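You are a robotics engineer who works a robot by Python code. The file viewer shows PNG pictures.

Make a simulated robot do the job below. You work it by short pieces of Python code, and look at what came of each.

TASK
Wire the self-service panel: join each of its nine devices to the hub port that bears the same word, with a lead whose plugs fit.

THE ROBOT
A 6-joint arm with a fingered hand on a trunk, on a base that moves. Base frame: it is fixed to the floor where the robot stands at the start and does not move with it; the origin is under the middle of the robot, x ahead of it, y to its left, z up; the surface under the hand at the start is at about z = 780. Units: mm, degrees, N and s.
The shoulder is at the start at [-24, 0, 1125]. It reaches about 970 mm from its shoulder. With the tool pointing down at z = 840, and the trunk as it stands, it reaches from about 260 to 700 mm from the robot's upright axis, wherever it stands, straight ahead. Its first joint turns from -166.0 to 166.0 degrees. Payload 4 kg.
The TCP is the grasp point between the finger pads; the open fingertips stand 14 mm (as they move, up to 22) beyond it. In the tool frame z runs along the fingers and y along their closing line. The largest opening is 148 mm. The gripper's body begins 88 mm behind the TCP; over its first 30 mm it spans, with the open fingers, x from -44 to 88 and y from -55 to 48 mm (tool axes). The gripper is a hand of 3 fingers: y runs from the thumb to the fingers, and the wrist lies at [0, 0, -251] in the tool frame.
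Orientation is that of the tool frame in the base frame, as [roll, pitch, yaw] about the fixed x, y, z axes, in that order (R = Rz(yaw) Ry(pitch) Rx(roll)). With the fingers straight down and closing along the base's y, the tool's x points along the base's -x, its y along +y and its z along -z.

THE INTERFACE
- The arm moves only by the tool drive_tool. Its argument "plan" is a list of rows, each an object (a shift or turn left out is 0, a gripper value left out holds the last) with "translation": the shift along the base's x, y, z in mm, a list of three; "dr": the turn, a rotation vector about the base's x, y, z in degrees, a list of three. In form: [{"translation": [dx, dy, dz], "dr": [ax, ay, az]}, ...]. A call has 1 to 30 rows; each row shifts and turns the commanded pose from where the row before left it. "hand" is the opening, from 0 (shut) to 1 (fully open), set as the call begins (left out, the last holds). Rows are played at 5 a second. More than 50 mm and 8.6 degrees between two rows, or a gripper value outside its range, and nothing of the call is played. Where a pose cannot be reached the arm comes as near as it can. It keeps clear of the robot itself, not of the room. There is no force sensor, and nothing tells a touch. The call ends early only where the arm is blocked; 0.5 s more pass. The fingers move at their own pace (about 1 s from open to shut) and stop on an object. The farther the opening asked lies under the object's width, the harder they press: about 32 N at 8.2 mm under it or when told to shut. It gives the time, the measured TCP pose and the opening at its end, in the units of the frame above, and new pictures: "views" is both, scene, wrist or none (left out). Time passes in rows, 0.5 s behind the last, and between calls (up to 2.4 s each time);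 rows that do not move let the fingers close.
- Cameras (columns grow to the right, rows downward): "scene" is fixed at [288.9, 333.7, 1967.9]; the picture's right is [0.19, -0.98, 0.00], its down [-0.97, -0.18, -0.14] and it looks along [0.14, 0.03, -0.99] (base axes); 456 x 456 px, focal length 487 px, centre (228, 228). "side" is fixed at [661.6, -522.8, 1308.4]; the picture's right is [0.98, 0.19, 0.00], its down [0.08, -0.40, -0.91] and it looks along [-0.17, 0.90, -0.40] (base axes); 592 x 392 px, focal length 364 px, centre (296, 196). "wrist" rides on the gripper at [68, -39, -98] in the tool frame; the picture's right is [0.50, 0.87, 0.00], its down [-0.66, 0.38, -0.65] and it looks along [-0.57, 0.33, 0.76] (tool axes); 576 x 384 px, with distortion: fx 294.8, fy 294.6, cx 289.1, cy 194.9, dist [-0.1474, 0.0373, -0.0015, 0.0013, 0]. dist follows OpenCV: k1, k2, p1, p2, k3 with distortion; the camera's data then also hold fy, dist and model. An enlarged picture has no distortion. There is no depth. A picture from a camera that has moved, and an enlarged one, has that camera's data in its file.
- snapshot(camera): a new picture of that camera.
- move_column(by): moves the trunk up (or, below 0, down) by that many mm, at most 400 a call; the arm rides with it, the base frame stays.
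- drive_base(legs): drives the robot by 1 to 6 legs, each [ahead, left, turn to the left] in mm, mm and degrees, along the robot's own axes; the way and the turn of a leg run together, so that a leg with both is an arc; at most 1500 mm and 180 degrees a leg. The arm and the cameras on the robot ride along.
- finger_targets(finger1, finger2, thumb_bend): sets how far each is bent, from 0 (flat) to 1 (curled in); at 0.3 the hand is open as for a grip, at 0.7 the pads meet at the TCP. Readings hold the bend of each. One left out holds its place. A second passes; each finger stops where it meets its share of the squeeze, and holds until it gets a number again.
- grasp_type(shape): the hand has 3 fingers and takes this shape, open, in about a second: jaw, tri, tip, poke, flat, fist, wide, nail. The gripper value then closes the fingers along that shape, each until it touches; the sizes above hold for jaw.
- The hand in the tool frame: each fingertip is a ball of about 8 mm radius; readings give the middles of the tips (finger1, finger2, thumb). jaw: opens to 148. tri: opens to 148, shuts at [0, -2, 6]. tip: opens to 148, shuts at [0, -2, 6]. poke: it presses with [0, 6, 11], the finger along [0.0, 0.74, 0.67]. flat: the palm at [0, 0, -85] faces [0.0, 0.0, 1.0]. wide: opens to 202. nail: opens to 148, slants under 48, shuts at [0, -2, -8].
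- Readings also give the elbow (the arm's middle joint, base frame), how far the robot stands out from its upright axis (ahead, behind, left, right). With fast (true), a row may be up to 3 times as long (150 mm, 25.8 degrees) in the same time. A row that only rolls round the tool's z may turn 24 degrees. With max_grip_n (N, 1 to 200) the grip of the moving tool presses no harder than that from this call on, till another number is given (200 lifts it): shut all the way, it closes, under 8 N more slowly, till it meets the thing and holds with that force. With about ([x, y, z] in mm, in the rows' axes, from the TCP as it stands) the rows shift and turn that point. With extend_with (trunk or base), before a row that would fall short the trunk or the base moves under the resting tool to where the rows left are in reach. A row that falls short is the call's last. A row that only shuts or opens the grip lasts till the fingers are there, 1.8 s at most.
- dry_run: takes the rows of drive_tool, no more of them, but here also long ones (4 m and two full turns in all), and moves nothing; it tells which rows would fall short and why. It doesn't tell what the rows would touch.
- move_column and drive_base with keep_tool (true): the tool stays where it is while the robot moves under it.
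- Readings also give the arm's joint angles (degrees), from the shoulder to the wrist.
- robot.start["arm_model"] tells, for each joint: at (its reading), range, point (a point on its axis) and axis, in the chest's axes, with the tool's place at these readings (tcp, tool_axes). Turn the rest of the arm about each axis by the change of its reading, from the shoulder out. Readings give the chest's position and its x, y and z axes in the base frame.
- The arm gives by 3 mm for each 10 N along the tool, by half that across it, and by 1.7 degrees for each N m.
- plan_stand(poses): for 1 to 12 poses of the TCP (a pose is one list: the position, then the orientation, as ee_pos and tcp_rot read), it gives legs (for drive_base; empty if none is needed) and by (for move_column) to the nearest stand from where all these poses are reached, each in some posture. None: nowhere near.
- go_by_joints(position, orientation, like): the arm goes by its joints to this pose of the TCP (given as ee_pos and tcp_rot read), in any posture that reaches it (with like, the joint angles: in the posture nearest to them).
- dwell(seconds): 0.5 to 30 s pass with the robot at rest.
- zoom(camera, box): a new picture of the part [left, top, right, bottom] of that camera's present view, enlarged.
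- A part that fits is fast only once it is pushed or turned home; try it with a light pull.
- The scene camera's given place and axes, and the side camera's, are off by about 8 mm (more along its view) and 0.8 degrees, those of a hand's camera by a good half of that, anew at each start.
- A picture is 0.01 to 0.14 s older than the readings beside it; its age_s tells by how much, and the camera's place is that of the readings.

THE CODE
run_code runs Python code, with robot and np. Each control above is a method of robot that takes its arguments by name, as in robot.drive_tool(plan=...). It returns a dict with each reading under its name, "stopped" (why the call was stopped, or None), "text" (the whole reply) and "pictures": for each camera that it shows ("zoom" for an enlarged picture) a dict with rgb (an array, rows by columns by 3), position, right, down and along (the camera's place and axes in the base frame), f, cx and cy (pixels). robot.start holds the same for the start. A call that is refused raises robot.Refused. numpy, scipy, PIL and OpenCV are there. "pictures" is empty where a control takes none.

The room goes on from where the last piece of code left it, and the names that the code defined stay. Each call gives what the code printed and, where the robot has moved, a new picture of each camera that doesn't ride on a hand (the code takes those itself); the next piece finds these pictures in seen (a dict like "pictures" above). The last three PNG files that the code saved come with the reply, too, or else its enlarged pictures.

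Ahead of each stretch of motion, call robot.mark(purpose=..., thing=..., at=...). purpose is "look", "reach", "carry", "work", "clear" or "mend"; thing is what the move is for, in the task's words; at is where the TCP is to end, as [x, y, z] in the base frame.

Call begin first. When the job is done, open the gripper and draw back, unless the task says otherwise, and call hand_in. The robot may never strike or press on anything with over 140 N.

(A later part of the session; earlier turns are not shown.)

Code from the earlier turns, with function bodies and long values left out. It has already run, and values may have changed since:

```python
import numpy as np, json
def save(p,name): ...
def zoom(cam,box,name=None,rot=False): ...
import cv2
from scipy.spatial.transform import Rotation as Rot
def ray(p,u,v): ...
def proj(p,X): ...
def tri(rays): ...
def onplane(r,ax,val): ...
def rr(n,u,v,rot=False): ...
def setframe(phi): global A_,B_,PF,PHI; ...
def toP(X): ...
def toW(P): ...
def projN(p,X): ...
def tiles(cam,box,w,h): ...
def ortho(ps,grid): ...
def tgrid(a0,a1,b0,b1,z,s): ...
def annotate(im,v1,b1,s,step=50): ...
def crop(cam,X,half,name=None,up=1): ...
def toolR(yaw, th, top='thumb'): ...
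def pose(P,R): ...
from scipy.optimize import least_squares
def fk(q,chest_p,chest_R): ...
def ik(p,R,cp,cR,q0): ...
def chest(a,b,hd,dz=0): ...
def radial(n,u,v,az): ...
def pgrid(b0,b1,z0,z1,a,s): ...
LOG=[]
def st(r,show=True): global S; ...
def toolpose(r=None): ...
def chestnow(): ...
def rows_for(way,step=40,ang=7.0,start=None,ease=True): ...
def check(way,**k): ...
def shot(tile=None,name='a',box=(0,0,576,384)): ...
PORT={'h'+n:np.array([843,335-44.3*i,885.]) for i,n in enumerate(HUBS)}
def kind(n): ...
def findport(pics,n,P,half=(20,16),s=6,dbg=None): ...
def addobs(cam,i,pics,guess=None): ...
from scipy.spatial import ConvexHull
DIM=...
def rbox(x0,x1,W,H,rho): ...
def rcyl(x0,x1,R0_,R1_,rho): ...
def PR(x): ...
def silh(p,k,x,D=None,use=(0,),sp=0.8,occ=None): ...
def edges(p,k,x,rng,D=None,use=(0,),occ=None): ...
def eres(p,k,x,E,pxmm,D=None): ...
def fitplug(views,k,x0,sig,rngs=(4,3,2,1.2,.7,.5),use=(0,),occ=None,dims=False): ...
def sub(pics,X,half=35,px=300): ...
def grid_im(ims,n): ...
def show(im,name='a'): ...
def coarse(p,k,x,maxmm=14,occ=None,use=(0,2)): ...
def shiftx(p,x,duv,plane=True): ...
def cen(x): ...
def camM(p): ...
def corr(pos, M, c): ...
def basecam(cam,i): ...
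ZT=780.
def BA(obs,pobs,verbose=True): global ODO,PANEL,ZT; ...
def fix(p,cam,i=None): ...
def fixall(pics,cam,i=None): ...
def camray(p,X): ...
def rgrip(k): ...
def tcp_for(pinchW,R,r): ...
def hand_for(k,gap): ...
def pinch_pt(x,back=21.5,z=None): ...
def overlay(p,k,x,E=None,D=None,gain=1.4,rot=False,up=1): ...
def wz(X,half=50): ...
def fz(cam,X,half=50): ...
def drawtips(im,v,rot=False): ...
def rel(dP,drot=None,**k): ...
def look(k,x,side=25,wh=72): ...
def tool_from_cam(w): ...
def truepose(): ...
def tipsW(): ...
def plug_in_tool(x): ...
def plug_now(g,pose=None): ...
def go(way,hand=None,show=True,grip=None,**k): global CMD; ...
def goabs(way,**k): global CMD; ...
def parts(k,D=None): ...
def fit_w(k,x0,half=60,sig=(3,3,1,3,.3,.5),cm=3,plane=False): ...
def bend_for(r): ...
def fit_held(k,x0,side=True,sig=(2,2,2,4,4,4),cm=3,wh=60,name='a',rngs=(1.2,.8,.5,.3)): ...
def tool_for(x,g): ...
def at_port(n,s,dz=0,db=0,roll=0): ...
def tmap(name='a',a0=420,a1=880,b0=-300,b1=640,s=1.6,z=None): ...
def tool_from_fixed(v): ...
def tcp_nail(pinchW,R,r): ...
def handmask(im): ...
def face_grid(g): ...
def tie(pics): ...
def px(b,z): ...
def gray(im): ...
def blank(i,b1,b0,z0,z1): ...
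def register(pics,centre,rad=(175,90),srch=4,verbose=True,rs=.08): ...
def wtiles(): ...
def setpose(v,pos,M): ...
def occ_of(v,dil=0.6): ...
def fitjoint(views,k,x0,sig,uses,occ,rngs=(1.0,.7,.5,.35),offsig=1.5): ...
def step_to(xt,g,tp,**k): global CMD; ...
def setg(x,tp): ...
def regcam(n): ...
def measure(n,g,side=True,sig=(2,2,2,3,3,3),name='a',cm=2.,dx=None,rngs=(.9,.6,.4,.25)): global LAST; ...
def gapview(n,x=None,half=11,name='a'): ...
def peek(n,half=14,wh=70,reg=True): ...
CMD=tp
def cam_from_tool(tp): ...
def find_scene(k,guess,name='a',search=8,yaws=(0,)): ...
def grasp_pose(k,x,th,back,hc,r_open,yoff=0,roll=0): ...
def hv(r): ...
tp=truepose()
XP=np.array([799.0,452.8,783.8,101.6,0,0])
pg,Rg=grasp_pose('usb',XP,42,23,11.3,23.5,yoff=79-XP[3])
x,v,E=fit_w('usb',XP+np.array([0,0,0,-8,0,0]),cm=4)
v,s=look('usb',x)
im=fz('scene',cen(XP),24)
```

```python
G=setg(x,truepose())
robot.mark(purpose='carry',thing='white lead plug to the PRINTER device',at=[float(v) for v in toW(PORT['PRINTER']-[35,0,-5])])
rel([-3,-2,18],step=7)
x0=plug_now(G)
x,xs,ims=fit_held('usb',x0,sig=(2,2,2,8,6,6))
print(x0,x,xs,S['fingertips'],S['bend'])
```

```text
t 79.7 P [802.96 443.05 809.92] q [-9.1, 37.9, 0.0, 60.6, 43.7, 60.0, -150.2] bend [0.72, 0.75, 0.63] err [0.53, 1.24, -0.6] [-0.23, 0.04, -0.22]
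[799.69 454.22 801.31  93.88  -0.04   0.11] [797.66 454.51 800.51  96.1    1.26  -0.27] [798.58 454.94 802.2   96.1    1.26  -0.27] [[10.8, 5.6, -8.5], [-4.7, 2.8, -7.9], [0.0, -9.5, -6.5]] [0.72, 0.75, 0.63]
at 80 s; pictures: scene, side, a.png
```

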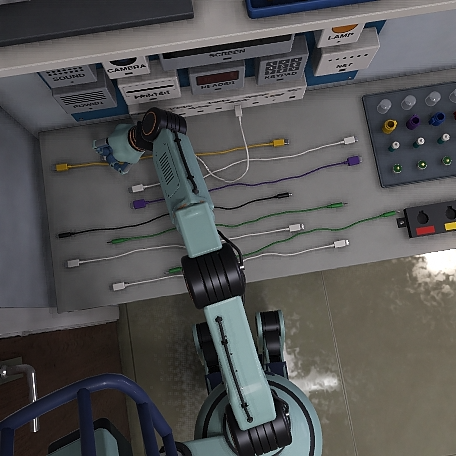

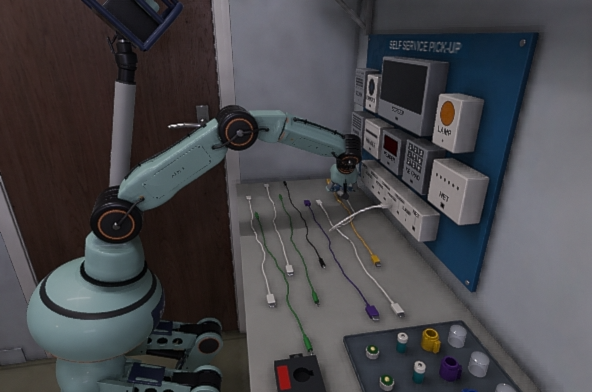

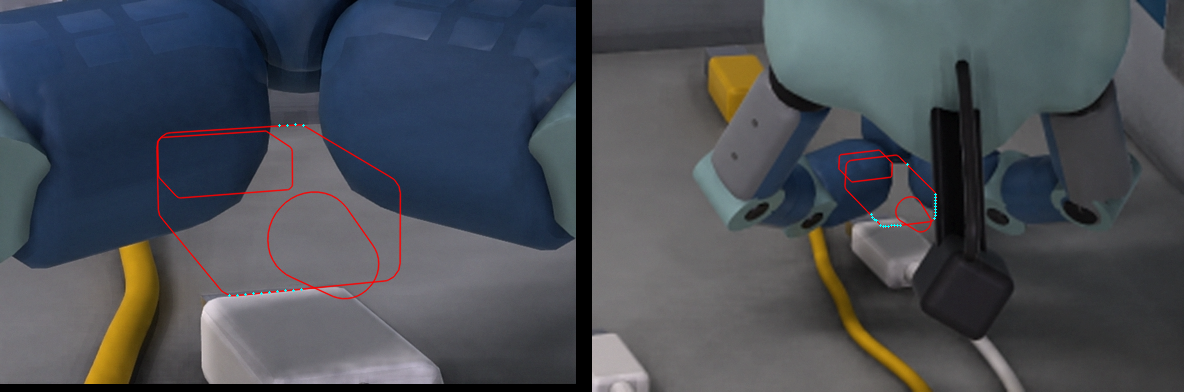

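```python
print('earlier g',LAST['g'][0],np.round(LAST['g'][1],2))
print('now g',G[0],np.round(G[1],2))
def Rof(rot): return Rot.from_euler('xyz',rot,degrees=True).as_matrix()
for i,l in enumerate(LOG):
    if l['time_s']>44:
        R=Rof(l['tcp_rot']);T=np.array(l['fingertips'])@R.T+np.array(l['ee_pos'])
        print(i,l['time_s'],toP(l['ee_pos']),'th %.1f'%np.degrees(np.arccos(-R[2,2])),l['fingertips'],l['bend'],'tipz',np.round(T[:,2]-ZT,1), l.get('opening',l.get('gripper')))
print(LOG[-1].keys())
```

```text
earlier g [-2.96  1.94 17.04] [[-0.58  0.48 -0.66]
 [ 0.36  0.88  0.31]
 [ 0.73 -0.05 -0.68]]
now g [ 0.99  5.64 13.3 ] [[-0.49  0.65 -0.58]
 [ 0.59  0.74  0.33]
 [ 0.64 -0.18 -0.75]]
27 45.2 [800.9   57.61 804.8 ] th 45.7 [[17.2, 10.8, -8.0], [-17.8, 10.6, -8.1], [0.1, -21.1, -8.3]] [0.68, 0.68, 0.56] tipz [24.3 46.  23.8] 25.9
28 46.3 [813.54  59.35 794.9 ] th 46.3 [[17.2, 10.8, -8.0], [-17.8, 10.6, -8.1], [0.1, -21.1, -8.3]] [0.68, 0.68, 0.56] tipz [14.3 36.2 13.7] 25.9
29 47.4 [813.48  59.48 795.2 ] th 46.3 [[14.4, 8.3, -8.0], [-5.8, 3.7, -6.7], [0.0, -19.0, -8.3]] [0.7, 0.75, 0.58] tipz [15.5 25.5 14.8] 12.4
30 48.5 [799.79  58.35 810.6 ] th 46.5 [[12.2, 10.5, -7.3], [-1.8, 1.1, -12.2], [0.8, -15.7, -7.8]] [0.71, 0.78, 0.59] tipz [32.5 41.3 30.5] 10.2
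31 50.9 [795.17 107.15 897.4 ] th 53.6 [[14.9, 9.2, -6.7], [-0.2, 0.3, -13.1], [0.8, -15.7, -7.8]] [0.7, 0.79, 0.59] tipz [113.  126.1 118.2] 10.0
32 52.5 [811.25 109.51 896.7 ] th 50.6 [[14.9, 9.2, -6.7], [-0.2, 0.3, -13.1], [0.8, -15.7, -7.8]] [0.7, 0.79, 0.59] tipz [115.2 126.  115.9] 10.0
33 53.6 [816.22 107.09 897.8 ] th 48.5 [[14.9, 9.2, -6.7], [-0.2, 0.3, -13.1], [0.8, -15.7, -7.8]] [0.7, 0.79, 0.59] tipz [117.1 127.5 117. ] 10.1
34 55.0 [820.56 107.27 899.2 ] th 48.0 [[13.4, 8.0, -8.5], [3.0, -2.2, -16.2], [0.6, -16.4, -7.4]] [0.71, 0.81, 0.59] tipz [119.6 128.  118.8] 9.9
35 56.3 [827.74 107.86 898.1 ] th 48.0 [[12.9, 9.9, -7.7], [2.8, -1.4, -15.1], [0.0, -15.8, -6.9]] [0.71, 0.81, 0.59] tipz [119.  126.6 117.9] 8.3
36 57.2 [828.16 108.13 898.2 ] th 48.1 [[14.0, 7.6, -8.0], [-0.5, 0.4, -12.3], [-0.3, -16.7, -8.1]] [0.71, 0.79, 0.59] tipz [117.8 127.6 118.7] 9.1
37 58.7 [808.62 108.48 894.2 ] th 48.1 [[12.1, 7.0, -9.0], [-3.9, 2.6, -9.0], [-0.2, -14.1, -9.4]] [0.72, 0.76, 0.6] tipz [115.5 124.4 116.4] 8.7
38 59.7 [808.63 108.79 891.1 ] th 48.1 [[8.0, 4.4, -7.0], [-4.8, 3.7, -6.2], [0.4, -8.1, -7.2]] [0.74, 0.75, 0.64] tipz [112.8 120.4 113.5] 0.1
39 60.3 [808.5  108.73 890.8 ] th 48.1 [[6.8, 4.1, -8.5], [-4.4, 2.6, -8.2], [0.5, -6.4, -6.6]] [0.74, 0.75, 0.64] tipz [114.2 120.8 113.4] 0.1
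40 61.0 [804.37 106.02 890.8 ] th 48.1 [[13.7, 8.0, -7.5], [-12.7, 8.0, -8.1], [0.3, -16.3, -7.8]] [0.71, 0.72, 0.59] tipz [110.4 128.1 110.8] 14.8
41 61.8 [791.55 107.45 900.5 ] th 48.1 [[14.5, 8.2, -7.7], [-14.4, 9.1, -7.3], [-0.4, -17.5, -7.6]] [0.71, 0.71, 0.58] tipz [119.7 138.8 120.4] 17.9
42 63.1 [791.64 107.42 900.1 ] th 47.9 [[15.7, 8.5, 0.5], [1.4, -0.6, -10.0], [-0.2, -14.8, -3.8]] [0.68, 0.79, 0.62] tipz [113.2 126.4 118.3] 13.4
43 63.6 [791.73 107.38 900.1 ] th 47.9 [[19.8, 11.2, 4.9], [9.9, -5.5, -16.9], [-0.2, -14.8, -3.8]] [0.63, 0.84, 0.62] tipz [108.5 123.7 118.3] 18.9
44 64.5 [791.73 107.38 900.1 ] th 47.9 [[21.3, 12.0, 6.1], [9.6, -5.2, -12.4], [-0.2, -16.2, -3.8]] [0.61, 0.82, 0.61] tipz [107.  121.  117.8] 22.0
45 65.4 [791.73 107.38 900.1 ] th 47.9 [[21.3, 12.0, 6.1], [9.5, -5.9, -11.9], [0.0, -28.9, -2.6]] [0.61, 0.82, 0.54] tipz [107.  120.5 112.5] 31.4
46 66.3 [791.68 107.51 900.1 ] th 47.9 [[21.3, 12.0, 6.1], [9.5, -5.9, -11.9], [0.3, -14.7, -3.2]] [0.61, 0.82, 0.62] tipz [107.  120.5 117.6] 20.7
47 67.7 [804.61 107.21 888.1 ] th 49.7 [[11.6, 7.1, -7.6], [-10.9, 5.5, -8.1], [0.4, -13.0, -8.0]] [0.72, 0.72, 0.6] tipz [108.8 123.4 108.8] 10.6
48 69.2 [810.82 106.68 890.5 ] th 49.7 [[12.9, 8.2, -7.7], [-6.5, 4.0, -10.5], [0.1, -13.3, -7.6]] [0.72, 0.75, 0.6] tipz [110.8 123.8 111. ] 11.8
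49 70.5 [810.6  106.66 893.1 ] th 49.5 [[12.7, 6.5, -8.0], [-6.5, 4.0, -10.5], [-0.5, -13.9, -8.8]] [0.72, 0.75, 0.6] tipz [113.1 126.5 114.6] 11.8
50 71.7 [814.08 108.22 892.8 ] th 49.8 [[12.7, 6.5, -8.0], [-6.5, 4.0, -10.5], [-0.5, -13.9, -8.8]] [0.72, 0.75, 0.6] tipz [112.8 126.1 114.3] 12.2
51 72.5 [815.71 108.57 893.1 ] th 49.7 [[12.2, 7.4, -8.9], [-6.5, 4.0, -10.5], [0.6, -15.3, -8.2]] [0.72, 0.75, 0.6] tipz [114.4 126.4 112.9] 12.9
52 74.3 [743.98 190.8  967.2 ] th 44.1 [[11.0, 6.0, -8.1], [-11.3, 7.6, -7.3], [-0.7, -12.8, -8.0]] [0.72, 0.72, 0.61] tipz [189.2 202.6 189.7] 10.1
53 76.9 [806.06 434.94 805.9 ] th 41.9 [[18.9, 10.8, -8.8], [-19.4, 12.0, -7.8], [-0.2, -23.7, -7.7]] [0.67, 0.67, 0.55] tipz [25.9 47.7 24.5] 29.6
54 77.7 [806.23 441.61 793.1 ] th 41.8 [[18.9, 10.8, -8.8], [-19.4, 12.0, -7.8], [-0.2, -23.7, -7.7]] [0.67, 0.67, 0.55] tipz [13.1 34.8 11.8] 29.8
55 78.3 [804.88 445.65 793.1 ] th 41.8 [[15.4, 8.9, -8.0], [-15.0, 8.8, -8.1], [-0.1, -17.6, -8.5]] [0.7, 0.71, 0.6] tipz [13.9 31.5 14.4] 18.7
56 79.7 [801.37 443.45 811.3 ] th 41.8 [[10.8, 5.6, -8.5], [-4.7, 2.8, -7.9], [0.0, -9.5, -6.5]] [0.72, 0.75, 0.63] tipz [34.  41.6 33.7] 1.7
dict_keys(['stopped', 'time_s', 'ee_pos', 'tcp_rot', 'opening', 'shape', 'bend', 'fingertips', 'joint angles', 'elbow', "joints allow a turn about the tool's z of", 'trunk travel left (down, up)', 'robot x, y, heading', 'stands out', 'chest position', 'chest axes'])
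at 80 s; pictures: none, as the robot has not moved
```

```python
tp=truepose()
w=fix(zoom('wrist',[0,60,576,384+60-60]),'wrist') if False else fix(zoom('wrist',[48,64,528,384]),'wrist')
s=fz('side',tp[0]+np.array([0,0,15]),32)
c=fz('scene',tp[0]+np.array([0,0,25]),32)
def up(p,g=1.8,k=2): return np.clip(cv2.resize(p['rgb'],None,fx=k,fy=k,interpolation=cv2.INTER_CUBIC)*g,0,255).astype(np.uint8)
show(up(w),'a');show(up(s),'b');show(up(c,1.4),'c')
V3=(w,s,c,tp,np.array(S['fingertips']))
```

```text
at 80 s; pictures: a.png, b.png, c.png
```

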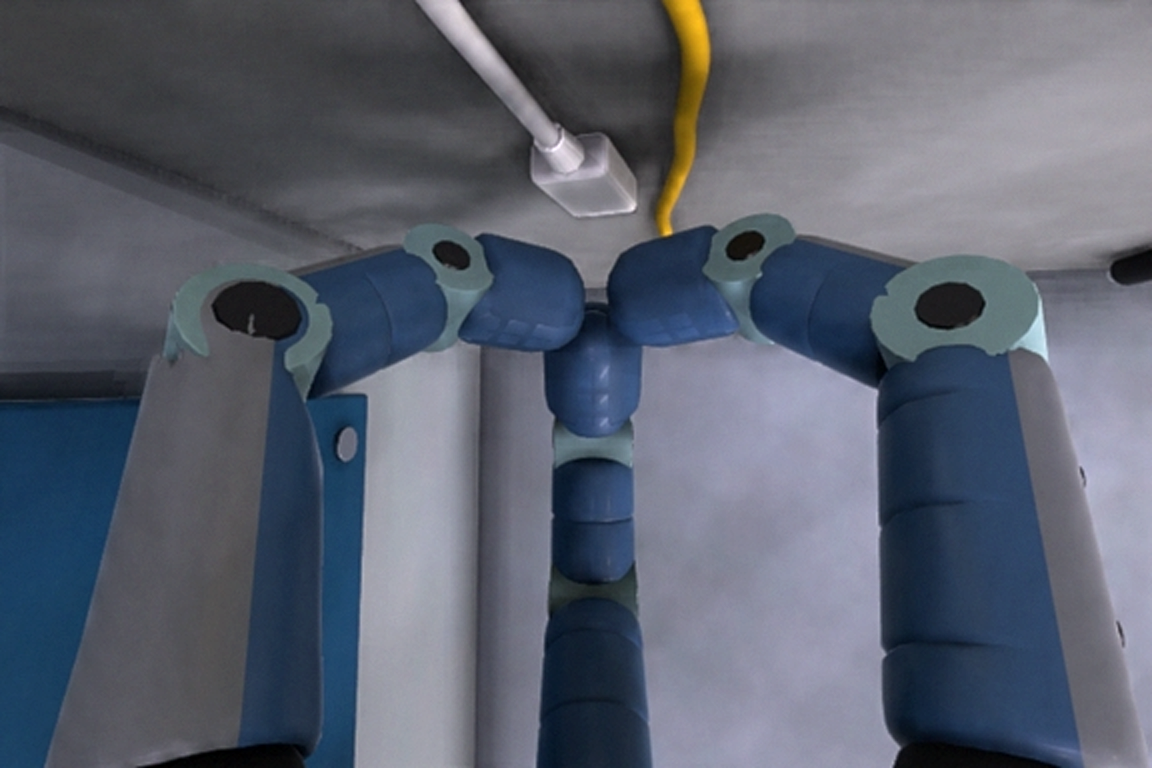

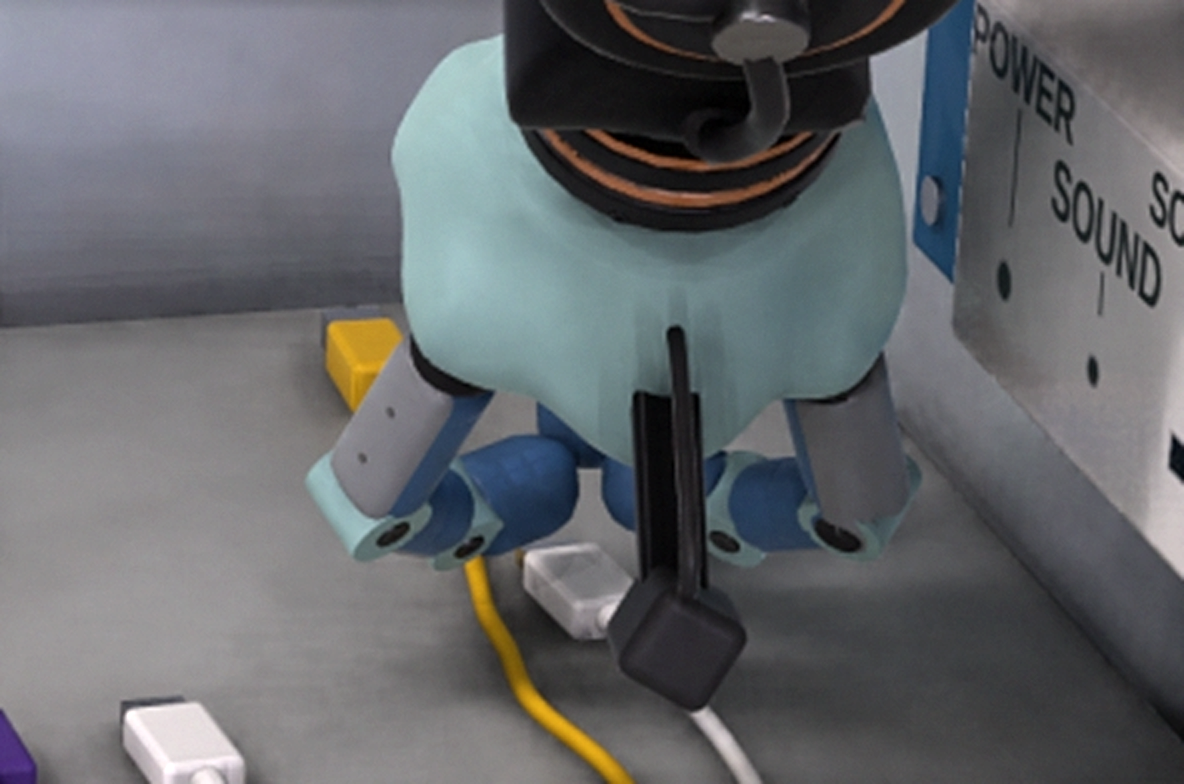

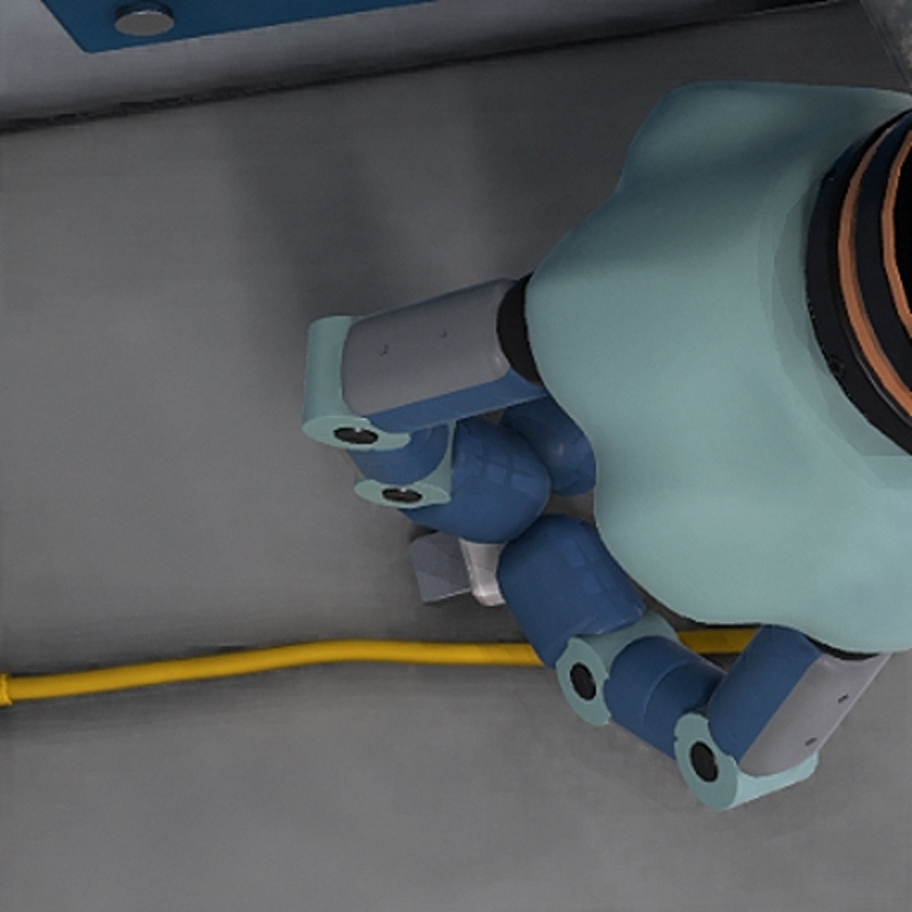

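```python
def ray(p,u):
    d=np.array(p['along'])+(u[0]-p['cx'])/p['f']*np.array(p['right'])+(u[1]-p['cy'])/p['f']*np.array(p['down']);return np.array(p['position']),d/np.linalg.norm(d)
def hitplane(p,u,n,c):
    o,d=ray(p,u);return o+d*((c-o@n)/(d@n))
w,s,c,tp,T=V3
h=lambda u:(np.array(u)+.5)/2-.5
def toT(X): return tp[1].T@(X-tp[0])
E1=np.array([.866,.5,0]);ET=np.array([0,-1.,0]);E2=np.array([-.866,.5,0])
for nm,e,uw,us in(('f1 d',E1,(744,246),(468,547)),('f1 m',E1,(950,306),(392,535)),('th d',ET,(451,254),(724,541)),('th m',ET,(256,309),(837,535))):
    (o1,d1),(o2,d2)=ray(w,h(uw)),ray(s,h(us))
    t=np.linalg.lstsq(np.c_[d1,-d2],o2-o1,rcond=None)[0];X=o1+t[0]*d1;q=toT(X);tn=np.cross([0,0,1],e)
    print(nm,'miss',round(np.linalg.norm(X-o2-t[1]*d2),1),'r',round(q@e,1),'t',round(q@tn,1),'z',round(q[2],1),'h',round(X[2]-ZT,1))
    for off in(9,10,11):
        n=tp[1]@tn;X=hitplane(w,h(uw),n,n@tp[0]+np.sign(q@tn)*off);qq=toT(X);print('    off',off,round(qq@e,1),round(qq[2],1))
for nm,e,u in(('f1 d',E1,(582,681)),('f1 m',E1,(703,761)),('f2 d',E2,(401,494)),('f2 m',E2,(355,435))):
    tn=np.cross([0,0,1],e);n=tp[1]@tn;sg=np.sign((c['position']-tp[0])@n)
    for off in (9,10,11):
        X=hitplane(c,h(u),n,n@tp[0]+sg*off);qq=toT(X);print(nm,off,round(qq@e,1),round(qq[2],1))
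print(T)
```

```text
f1 d miss 1.0 r 33.8 t -7.9 z -13.5 h 24.9
    off 9 33.9 -14.9
    off 10 34.0 -16.2
    off 11 34.1 -17.5
f1 m miss 0.9 r 54.1 t -9.0 z -41.8 h 38.6
    off 9 54.1 -41.8
    off 10 53.9 -42.7
    off 11 53.7 -43.6
th d miss 0.0 r 32.0 t 9.3 z -15.5 h 26.2
    off 9 32.0 -15.1
    off 10 32.2 -16.4
    off 11 32.3 -17.8
th m miss 0.0 r 52.7 t 9.9 z -41.5 h 38.4
    off 9 52.9 -40.7
    off 10 52.7 -41.6
    off 11 52.5 -42.5
f1 d 9 34.7 -17.1
f1 d 10 34.8 -18.8
f1 d 11 34.8 -20.4
f1 m 9 54.6 -43.5
f1 m 10 54.5 -45.2
f1 m 11 54.5 -46.8
f2 d 9 25.9 -15.6
f2 d 10 27.3 -18.6
f2 d 11 28.8 -21.6
f2 m 9 46.6 -39.8
f2 m 10 48.0 -42.7
f2 m 11 49.4 -45.7
[[10.8  5.6 -8.5]
 [-4.7  2.8 -7.9]
 [ 0.  -9.5 -6.5]]
at 80 s; pictures: none, as the robot has not moved
```

```python
x,v,E=fit_w('usb',np.array([799.,454,783,96,0,0]),cm=5,half=70)
show(overlay(v,'usb',x,E,rot=True,gain=1.8))
tp=truepose()
xc=plug_now(setg(x,tp),CMD);print(x,xc,len(E))
c=fz('scene',cen(xc),19);show(overlay(c,'usb',xc,gain=1.6),'b')
```

```text
Traceback (most recent call last):
  File "code89", line 1, in <module>
    x,v,E=fit_w('usb',np.array([799.,454,783,96,0,0]),cm=5,half=70)
          ~~~~~^^^^^^^^^^^^^^^^^^^^^^^^^^^^^^^^^^^^^^^^^^^^^^^^^^^^
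  File "code36", line 3, in fit_w
    v=wz(cen(x0),half);oc=finger_occ(v);duv,sc=coarse(v,k,x0,cm,use=(0,),occ=oc);x2=shiftx(v,x0,duv,plane=plane)
                                                                                    ~~~~~~^^^^^^^^^^^^^^^^^^^^^^
  File "code20", line 13, in shiftx
    t,R=PR(x);u=proj(p,t)+duv;o,d=ray(p,*u)
                                  ~~~^^^^^^
TypeError: ray() takes 2 positional arguments but 3 were given
at 80 s; pictures: 917_zoom.png
```

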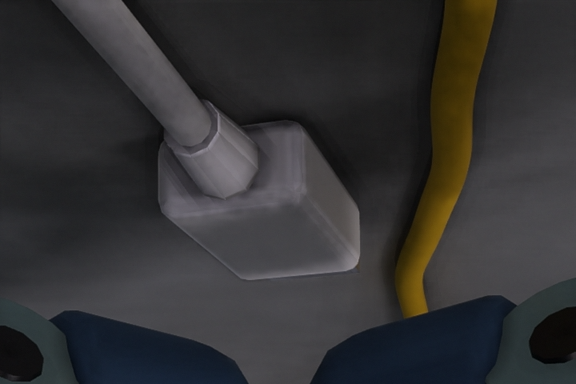

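```python
def ray(p,u,v):
    if 'dist' in p and p.get('dist') is not None:
        K=np.array([[p['f'],0,p['cx']],[0,p.get('fy',p['f']),p['cy']],[0,0,1]])
        q=cv2.undistortPoints(np.array([[[u,v]]],float),K,np.array(p['dist']))[0,0]
    else: q=np.array([(u-p['cx'])/p['f'],(v-p['cy'])/p['f']])
    d=np.array(p['right'])*q[0]+np.array(p['down'])*q[1]+np.array(p['along'])
    return np.array(p['position'],float),d/np.linalg.norm(d)
def hitplane(p,u,n,c):
    o,d=ray(p,*u);return o+d*((c-o@n)/(d@n))
# list all helper names so that I do not overwrite them
import types
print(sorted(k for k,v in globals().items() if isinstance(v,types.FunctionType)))
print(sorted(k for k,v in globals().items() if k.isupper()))
x,v,E=fit_w('usb',np.array([799.,454,783,96,0,0]),cm=5,half=70)
show(overlay(v,'usb',x,E,rot=True,gain=1.8))
tp=truepose()
xc=plug_now(setg(x,tp),CMD);print(x,xc,len(E))
c=fz('scene',cen(xc),19);show(overlay(c,'usb',xc,gain=1.6),'b')
```

```text
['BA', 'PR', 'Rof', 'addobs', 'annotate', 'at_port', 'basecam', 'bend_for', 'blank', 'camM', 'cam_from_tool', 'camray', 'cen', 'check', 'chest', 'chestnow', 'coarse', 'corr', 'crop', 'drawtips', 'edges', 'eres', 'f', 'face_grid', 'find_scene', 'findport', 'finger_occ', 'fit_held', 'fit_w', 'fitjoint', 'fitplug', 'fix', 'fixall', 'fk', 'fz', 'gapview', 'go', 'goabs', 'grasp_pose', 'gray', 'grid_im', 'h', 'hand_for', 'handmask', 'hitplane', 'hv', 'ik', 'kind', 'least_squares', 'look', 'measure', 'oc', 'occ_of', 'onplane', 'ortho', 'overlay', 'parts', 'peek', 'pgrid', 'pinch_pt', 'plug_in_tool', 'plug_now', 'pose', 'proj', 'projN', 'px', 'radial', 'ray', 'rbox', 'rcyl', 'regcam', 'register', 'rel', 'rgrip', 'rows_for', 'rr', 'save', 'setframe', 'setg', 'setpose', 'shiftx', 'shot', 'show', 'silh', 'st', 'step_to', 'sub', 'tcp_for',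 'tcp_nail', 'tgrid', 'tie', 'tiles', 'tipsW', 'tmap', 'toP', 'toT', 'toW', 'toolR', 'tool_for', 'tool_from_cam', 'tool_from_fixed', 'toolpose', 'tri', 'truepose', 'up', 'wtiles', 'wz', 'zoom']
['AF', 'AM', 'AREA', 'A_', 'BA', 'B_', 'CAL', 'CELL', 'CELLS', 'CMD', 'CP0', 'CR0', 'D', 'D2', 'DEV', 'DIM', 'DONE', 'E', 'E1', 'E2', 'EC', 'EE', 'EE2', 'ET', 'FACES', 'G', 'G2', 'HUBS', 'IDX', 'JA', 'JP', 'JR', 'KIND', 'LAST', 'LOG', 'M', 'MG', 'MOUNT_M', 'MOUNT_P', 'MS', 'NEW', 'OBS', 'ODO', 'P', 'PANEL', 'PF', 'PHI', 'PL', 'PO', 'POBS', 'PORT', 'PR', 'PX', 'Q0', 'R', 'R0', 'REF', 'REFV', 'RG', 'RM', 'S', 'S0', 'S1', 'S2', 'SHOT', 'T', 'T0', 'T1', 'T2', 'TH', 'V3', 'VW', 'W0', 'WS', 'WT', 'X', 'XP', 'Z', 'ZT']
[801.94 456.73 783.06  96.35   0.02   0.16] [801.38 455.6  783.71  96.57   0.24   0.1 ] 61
at 80 s; pictures: a.png, b.png
```

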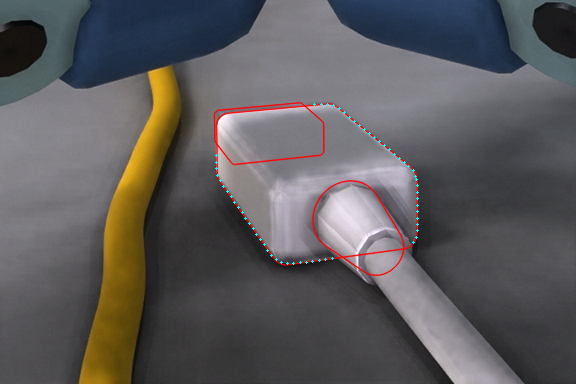

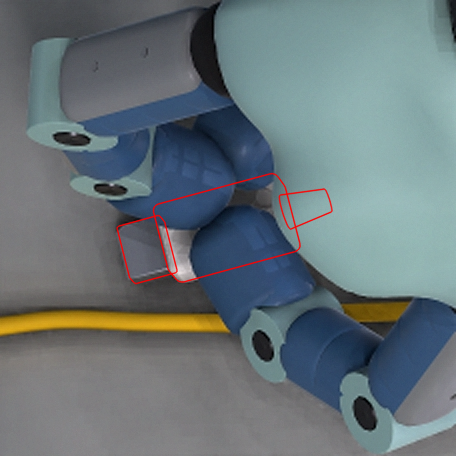

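```python
XP=np.array([801.4,455.6,783.8,96.5,0,0])
pg,Rg=grasp_pose('usb',XP,40,23,10.8,21,yoff=80-XP[3])
robot.mark(purpose='mend',thing='white lead plug, pinch again',at=[float(v) for v in pg])
go([(pg+[0,0,12],Rg),(pg,Rg)],hand=hv(21),step=5)
v,s=look('usb',XP)
print(S['fingertips'])
x,v,E=fit_w('usb',XP,cm=3,sig=(3,3,3,3,.3,.5));print(plug_now(setg(x,truepose()),CMD),len(E))
```

```text
t 81.4 P [804.47 443.49 789.76] q [-9.6, 40.5, 0.0, 58.2, 41.8, 60.4, -150.1] bend [0.68, 0.68, 0.56] err [-1.53, -0.62, -0.96] [0.11, 0.01, 0.12]
[[17.2, 10.7, -9.3], [-18.0, 10.9, -8.0], [0.1, -21.3, -9.0]]
[802.05 456.28 783.52  96.31  -0.09   0.05] 51
at 81 s; pictures: scene, side, a.png
```

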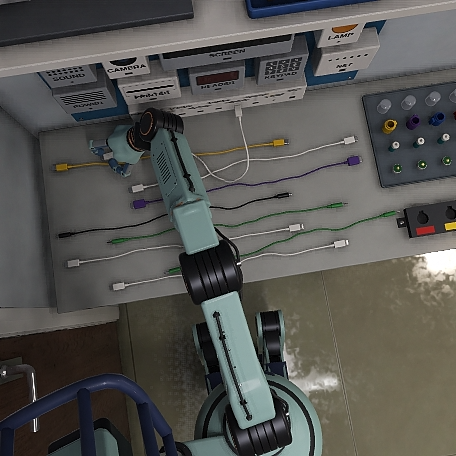

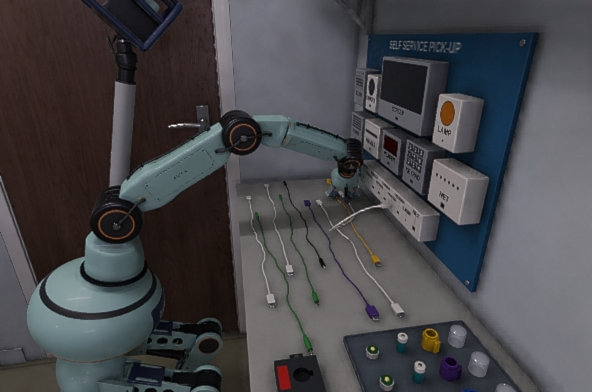

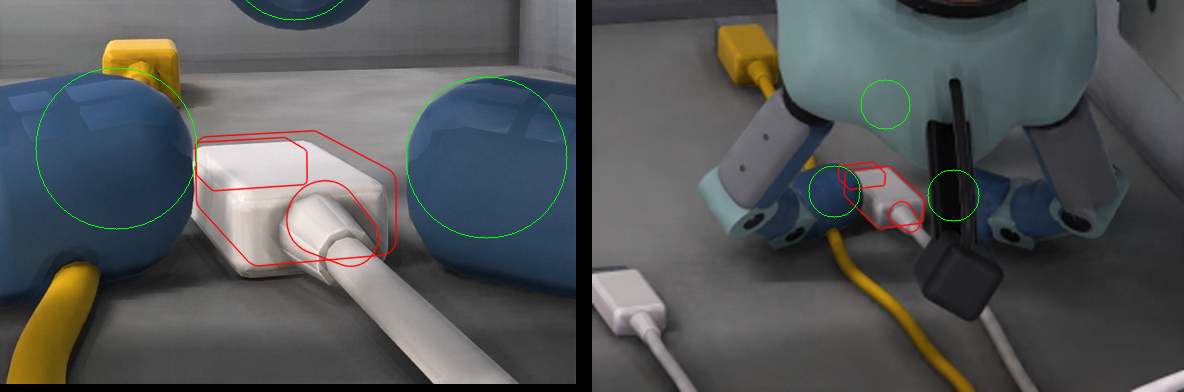

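```python
def shut(grip=12):
    r=st(robot.drive_tool(plan=[dict(translation=[0,0,0],dr=[0,0,0])],hand=0,max_grip_n=grip),False)
    print('t',r['time_s'],'tips',r['fingertips'],r['bend'],r['stopped']);return r
rel([0.3,0,-1.1],hand=hv(18.6))
shut(12)
x,v,E=fit_w('usb',XP+np.array([0,0,0,-5,0,0]),cm=4,sig=(3,3,2,6,2,4))
v,s=look('usb',x)
print(x,plug_now(setg(x,truepose()),CMD))
```

```text
t 82.1 P [805.76 445.15 789.68] q [-9.6, 40.7, 0.0, 57.9, 41.8, 60.5, -150.0] bend [0.72, 0.76, 0.58] err [-0.55, 1.04, 0.06] [0.18, 0.05, 0.15]
t 82.9 tips [[6.6, 12.5, -12.6], [-6.5, 4.7, -14.4], [-0.2, -16.3, -8.9]] [0.74, 0.77, 0.59] None
[799.28 455.96 786.98  93.77   0.17   1.2 ] [799.84 454.93 786.77  93.62  -0.02   1.18]
at 83 s; pictures: scene, side, a.png
```

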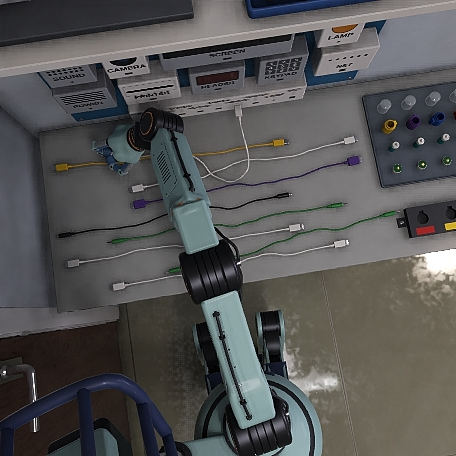

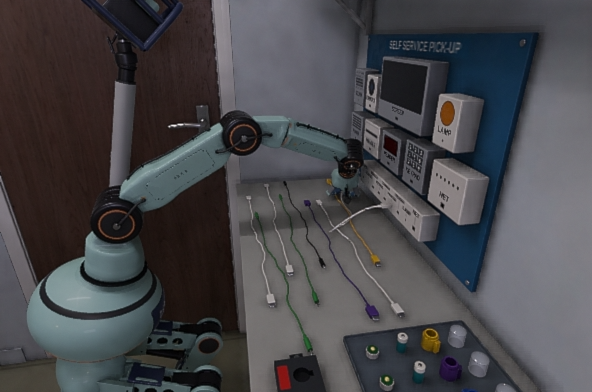

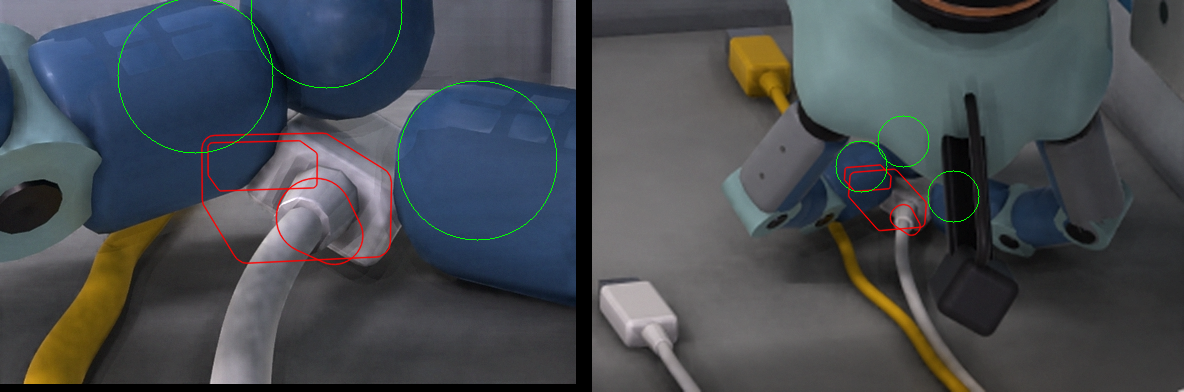

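```python
robot.mark(purpose='carry',thing='white lead plug to the PRINTER device',at=[float(v) for v in toW(PORT['PRINTER']-[35,0,-5])])
rel([-2,-2,16],step=5)
x0=np.array([800,453,801,85,0,20.])
v,s=look('usb',x0)
print(S['fingertips'],S['bend'])
c=fz('scene',cen(x0),22);show(overlay(c,'usb',x0,gain=1.6),'b')
```

```text
t 84.3 P [804.01 443.56 806.44] q [-9.5, 39.3, 0.0, 58.0, 41.3, 61.5, -149.1] bend [0.74, 0.75, 0.59] err [-0.3, 1.46, 0.82] [0.1, -0.02, 0.11]
[[6.4, 11.3, -11.0], [-6.4, 4.7, -11.7], [0.9, -16.2, -6.8]] [0.74, 0.75, 0.59]
at 84 s; pictures: scene, side, a.png, b.png
```

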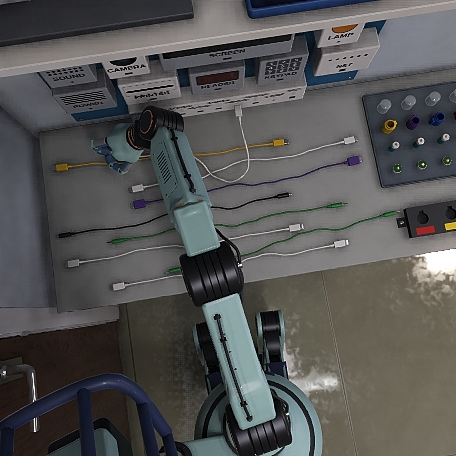

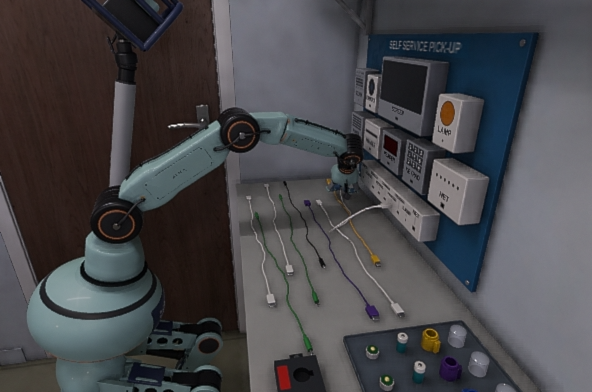

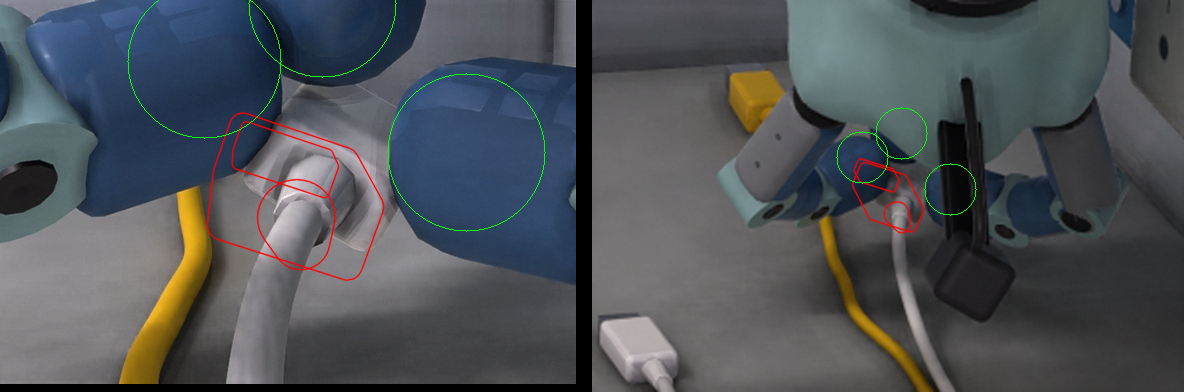

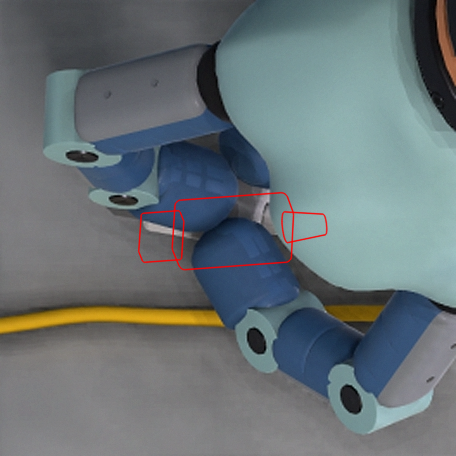

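```python
tp=truepose()
x0=np.array([806,452,804,76,0,35.])
v=wz(cen(x0),54);oc=occ_of(v,.25)
res=[]
for yaw in (66,74,82):
  for pit in (-6,0,6):
    for roll in (28,40):
        xx=np.array([806,452,804,yaw,pit,roll],float);t,Rp=PR(xx);rear=toW([801.5,425.5,804]);xx[:3]=toP(rear+27.3*Rp[:,0])
        duv,sc=coarse(v,'usb',xx,4,use=(0,2),occ=oc);res.append((sc,shiftx(v,xx,duv,plane=False)))
res.sort(key=lambda r:-r[0])
ims=[]
for sc,xx in res[:4]:
    x,EE,D=fitplug([v],'usb',xx,(2,2,2,5,5,6),rngs=(.9,.6,.4,.25),occ=[oc]);print(round(sc,3),x,len(EE[0][0]));ims.append(overlay(v,'usb',x,EE[0][0],rot=True,gain=2))
show(grid_im(ims,2))
show(np.ascontiguousarray(up(v,2.2)[::-1,::-1]),'b')
```

```text
0.273 [811.34 450.52 806.69  65.94   5.79  28.36] 18
0.268 [811.87 451.31 802.62  66.99  -6.27  44.02] 26
0.259 [808.74 451.93 804.29  72.96  -0.07  26.72] 17
0.256 [811.84 450.68 803.41  65.43  -7.27  28.16] 15
at 84 s; pictures: a.png, b.png
```

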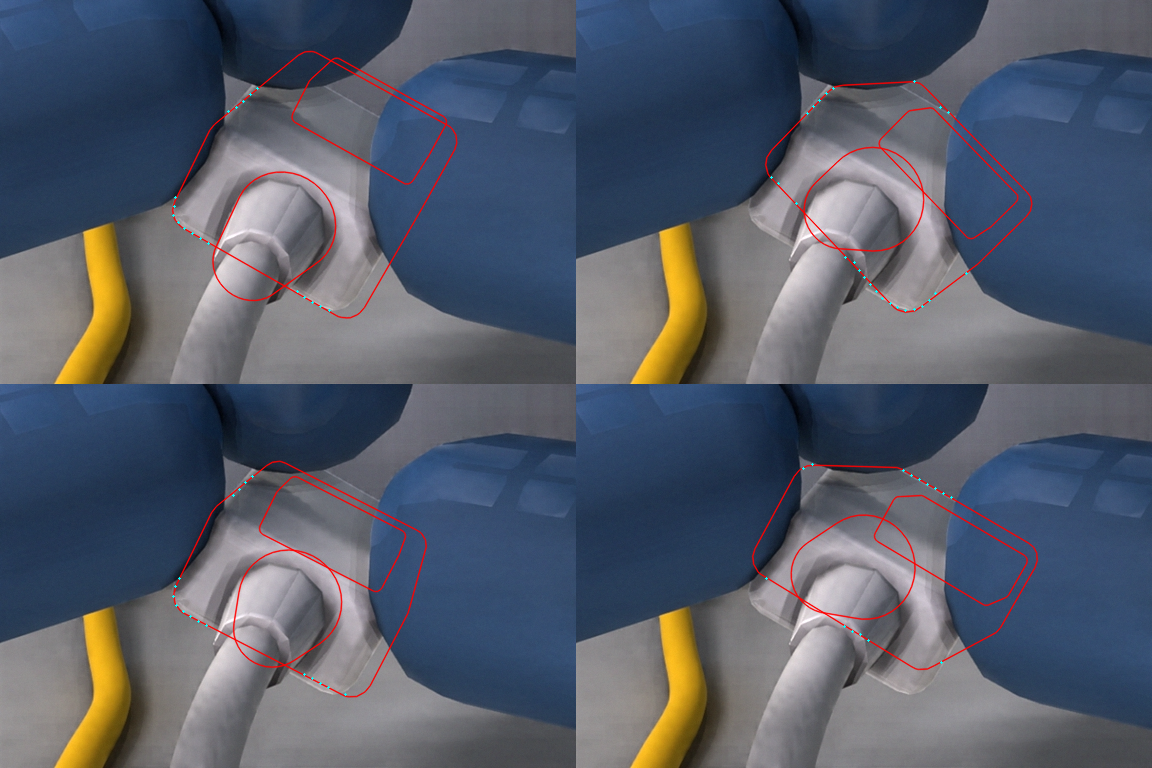

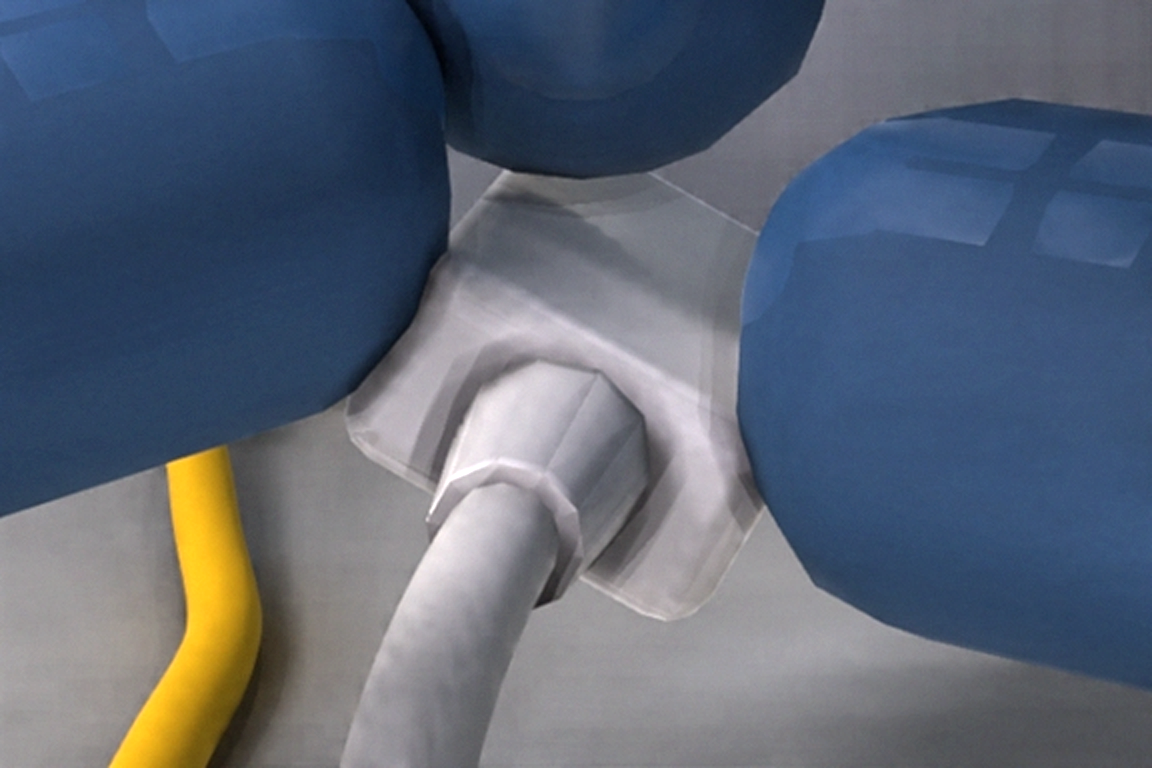

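```python
def unrot(pts,k=2): 
    a=(np.array(pts,float)+.5)/k-.5;return np.array([575,383.])-a
def hulldist(uv,pts):
    hl=ConvexHull(uv);return (pts@hl.equations[:,:2].T+hl.equations[:,2]).max(1)
def fit_manual(v,k,x0,body,ring=None,sig=(3,3,3,10,10,10),extra=None,ringgeo=(8.5,3.1)):
    x0=np.array(x0,float);pp=parts(k);L=DIM[k]['L'];an=np.linspace(0,2*np.pi,60)
    rg=np.c_[np.full(60,-L-ringgeo[0]),ringgeo[1]*np.cos(an),ringgeo[1]*np.sin(an)]
    def f(x):
        t,R=PR(x);pm=v['f']/((t-20*R[:,0]-v['position'])@v['along'])
        r=[hulldist(projN(v,pp[0]@R.T+t),body)/pm/.1]
        if ring is not None: r.append(hulldist(projN(v,rg@R.T+t),ring)/pm/.25)
        if extra: r.append(extra(x))
        return np.r_[np.concatenate(r),(x-x0)/sig]
    s=least_squares(f,x0,loss='soft_l1');J=s.jac;sd=np.sqrt(np.diag(np.linalg.inv(J.T@J)))
    print('fit',s.x,'sd',sd,'res',np.round(s.fun[:-6],1).tolist());return s.x
body=unrot([(346,405),(347,425),(357,446),(385,466),(425,488),(600,590),(640,612),(670,621),(695,610),(720,578),(745,540),(760,514),(660,178),(700,202),(750,230),(455,238),(480,206),(503,176)])
ring=unrot([(427,520),(440,490),(468,466),(505,459),(545,470),(572,505),(583,555),(560,597)])
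x=fit_manual(v,'usb',[808.7,452,804.3,73,0,30],body,ring)
show(overlay(v,'usb',x,rot=True,gain=2.2,up=2))
s=fz('side',cen(x),16);c=fz('scene',cen(x),16)
show(grid_im([overlay(s,'usb',x,gain=1.8),overlay(c,'usb',x,gain=1.8)],2),'b')
```

```text
fit [810.07 460.13 804.62  71.4    5.57  30.2 ] sd [0.16 0.78 0.11 0.34 0.44 0.6 ] res [2.0, 0.2, -0.4, -0.1, -0.5, -0.3, -0.7, -1.2, -0.7, 0.5, 1.2, 0.9, -0.2, -0.5, -0.2, -0.5, -0.1, 0.4, 0.8, -0.2, -1.4, -2.6, -3.2, -4.2, -2.6, -0.4]
at 84 s; pictures: a.png, b.png
```

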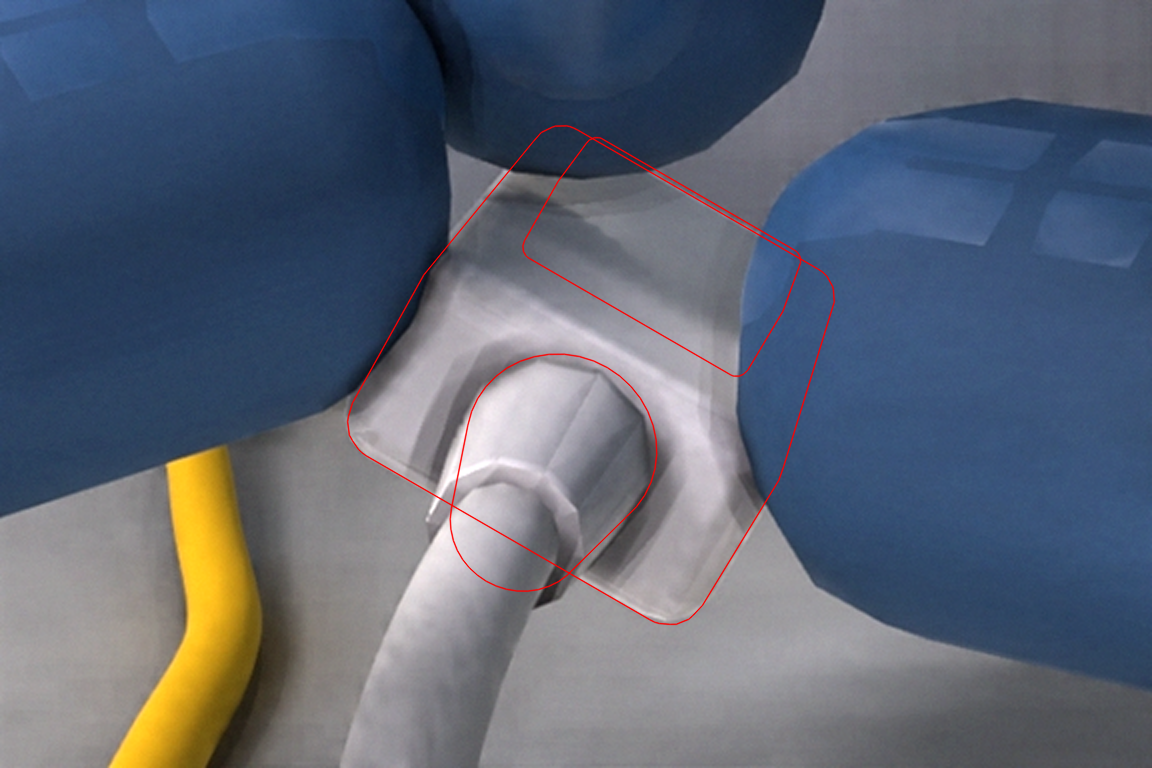

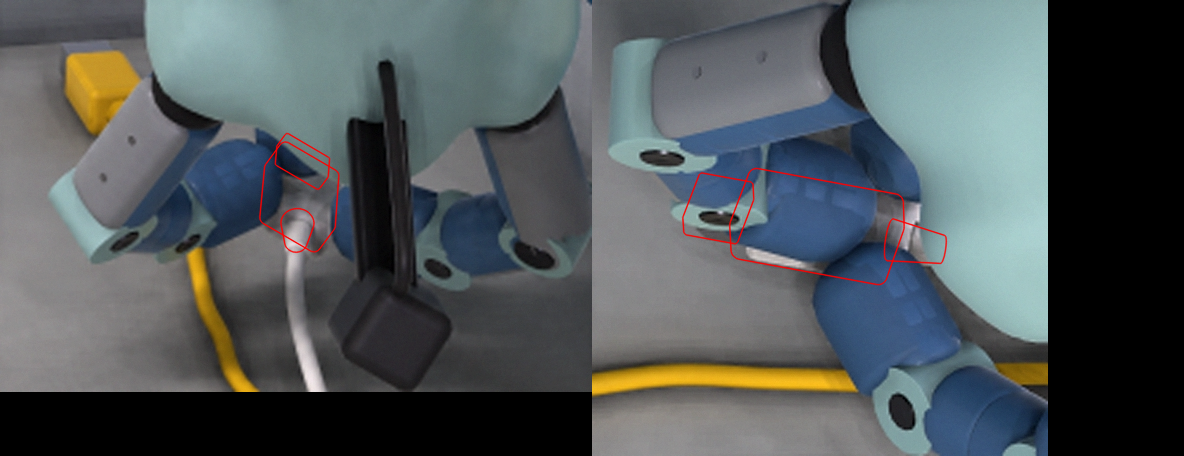

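```python
def cdepth(x,back):
    # slide the fitted pose along the camera ray (depth from one view is weak)
    t,R=PR(x);d=t-13*R[:,0]-v['position'];d/=np.linalg.norm(d);return np.r_[toP(t-back*d),x[3:]]
xm=fit_manual(v,'usb',cdepth(x,3.4),body,None,sig=(3,.25,3,10,10,10))
show(grid_im([overlay(s,'usb',xm,gain=1.8),overlay(c,'usb',xm,gain=1.8)],2),'b')
G=setg(xm,tp)
T=np.array(S['fingertips'])
print('tips in plug frame',(T-G[0])@G[1])
def finger_pts(T):
    out=[]
    for q,e in zip(T,(E1,E2,ET)):
        r=q@e;z=np.array([0,0,1.])
        out+= [(q,8),(e*(r+23)+z*(-14.5+(q[2]+8)*.4),8.5),(e*(r+43.5)+z*-41.5,9.5)]
    return out
def reach(G,T,up=0):
    d=G[1]@np.array([np.cos(np.radians(up)),0,-np.sin(np.radians(up))]);tipend=G[0]+DIM['usb']['tl']*G[1][:,0]
    return [round(float((q-tipend)@d+r),1) for q,r in finger_pts(T)]
for u in (0,6,10,14): print(u,reach(G,T,u))
print('theta eff',np.degrees(np.arcsin(G[1][2,0])))
```

```text
fit [809.91 457.12 804.67  70.76   3.73  29.81] sd [0.26 0.42 0.16 0.66 0.46 0.6 ] res [-0.4, -1.3, -0.3, 0.8, 0.3, 0.4, 0.0, -1.0, -1.9, -0.8, -0.0, -0.2, 0.1, -0.3, 0.0, -3.0, -1.0, 1.1]
tips in plug frame [[-23.05  16.94   3.86]
 [-15.3    9.86  13.75]
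 [-23.43 -10.86   9.42]]
0 [-23.5, -42.2, -67.3, -15.8, 0.6, 3.0, -23.9, -32.9, -53.2]
6 [-23.8, -41.0, -66.6, -17.1, -2.2, -2.8, -24.7, -34.7, -57.5]
10 [-23.7, -39.9, -65.7, -17.8, -4.1, -6.7, -25.1, -35.7, -59.9]
14 [-23.5, -38.6, -64.4, -18.4, -5.9, -10.4, -25.3, -36.4, -62.1]
theta eff 35.76723750710264
at 84 s; pictures: b.png
```

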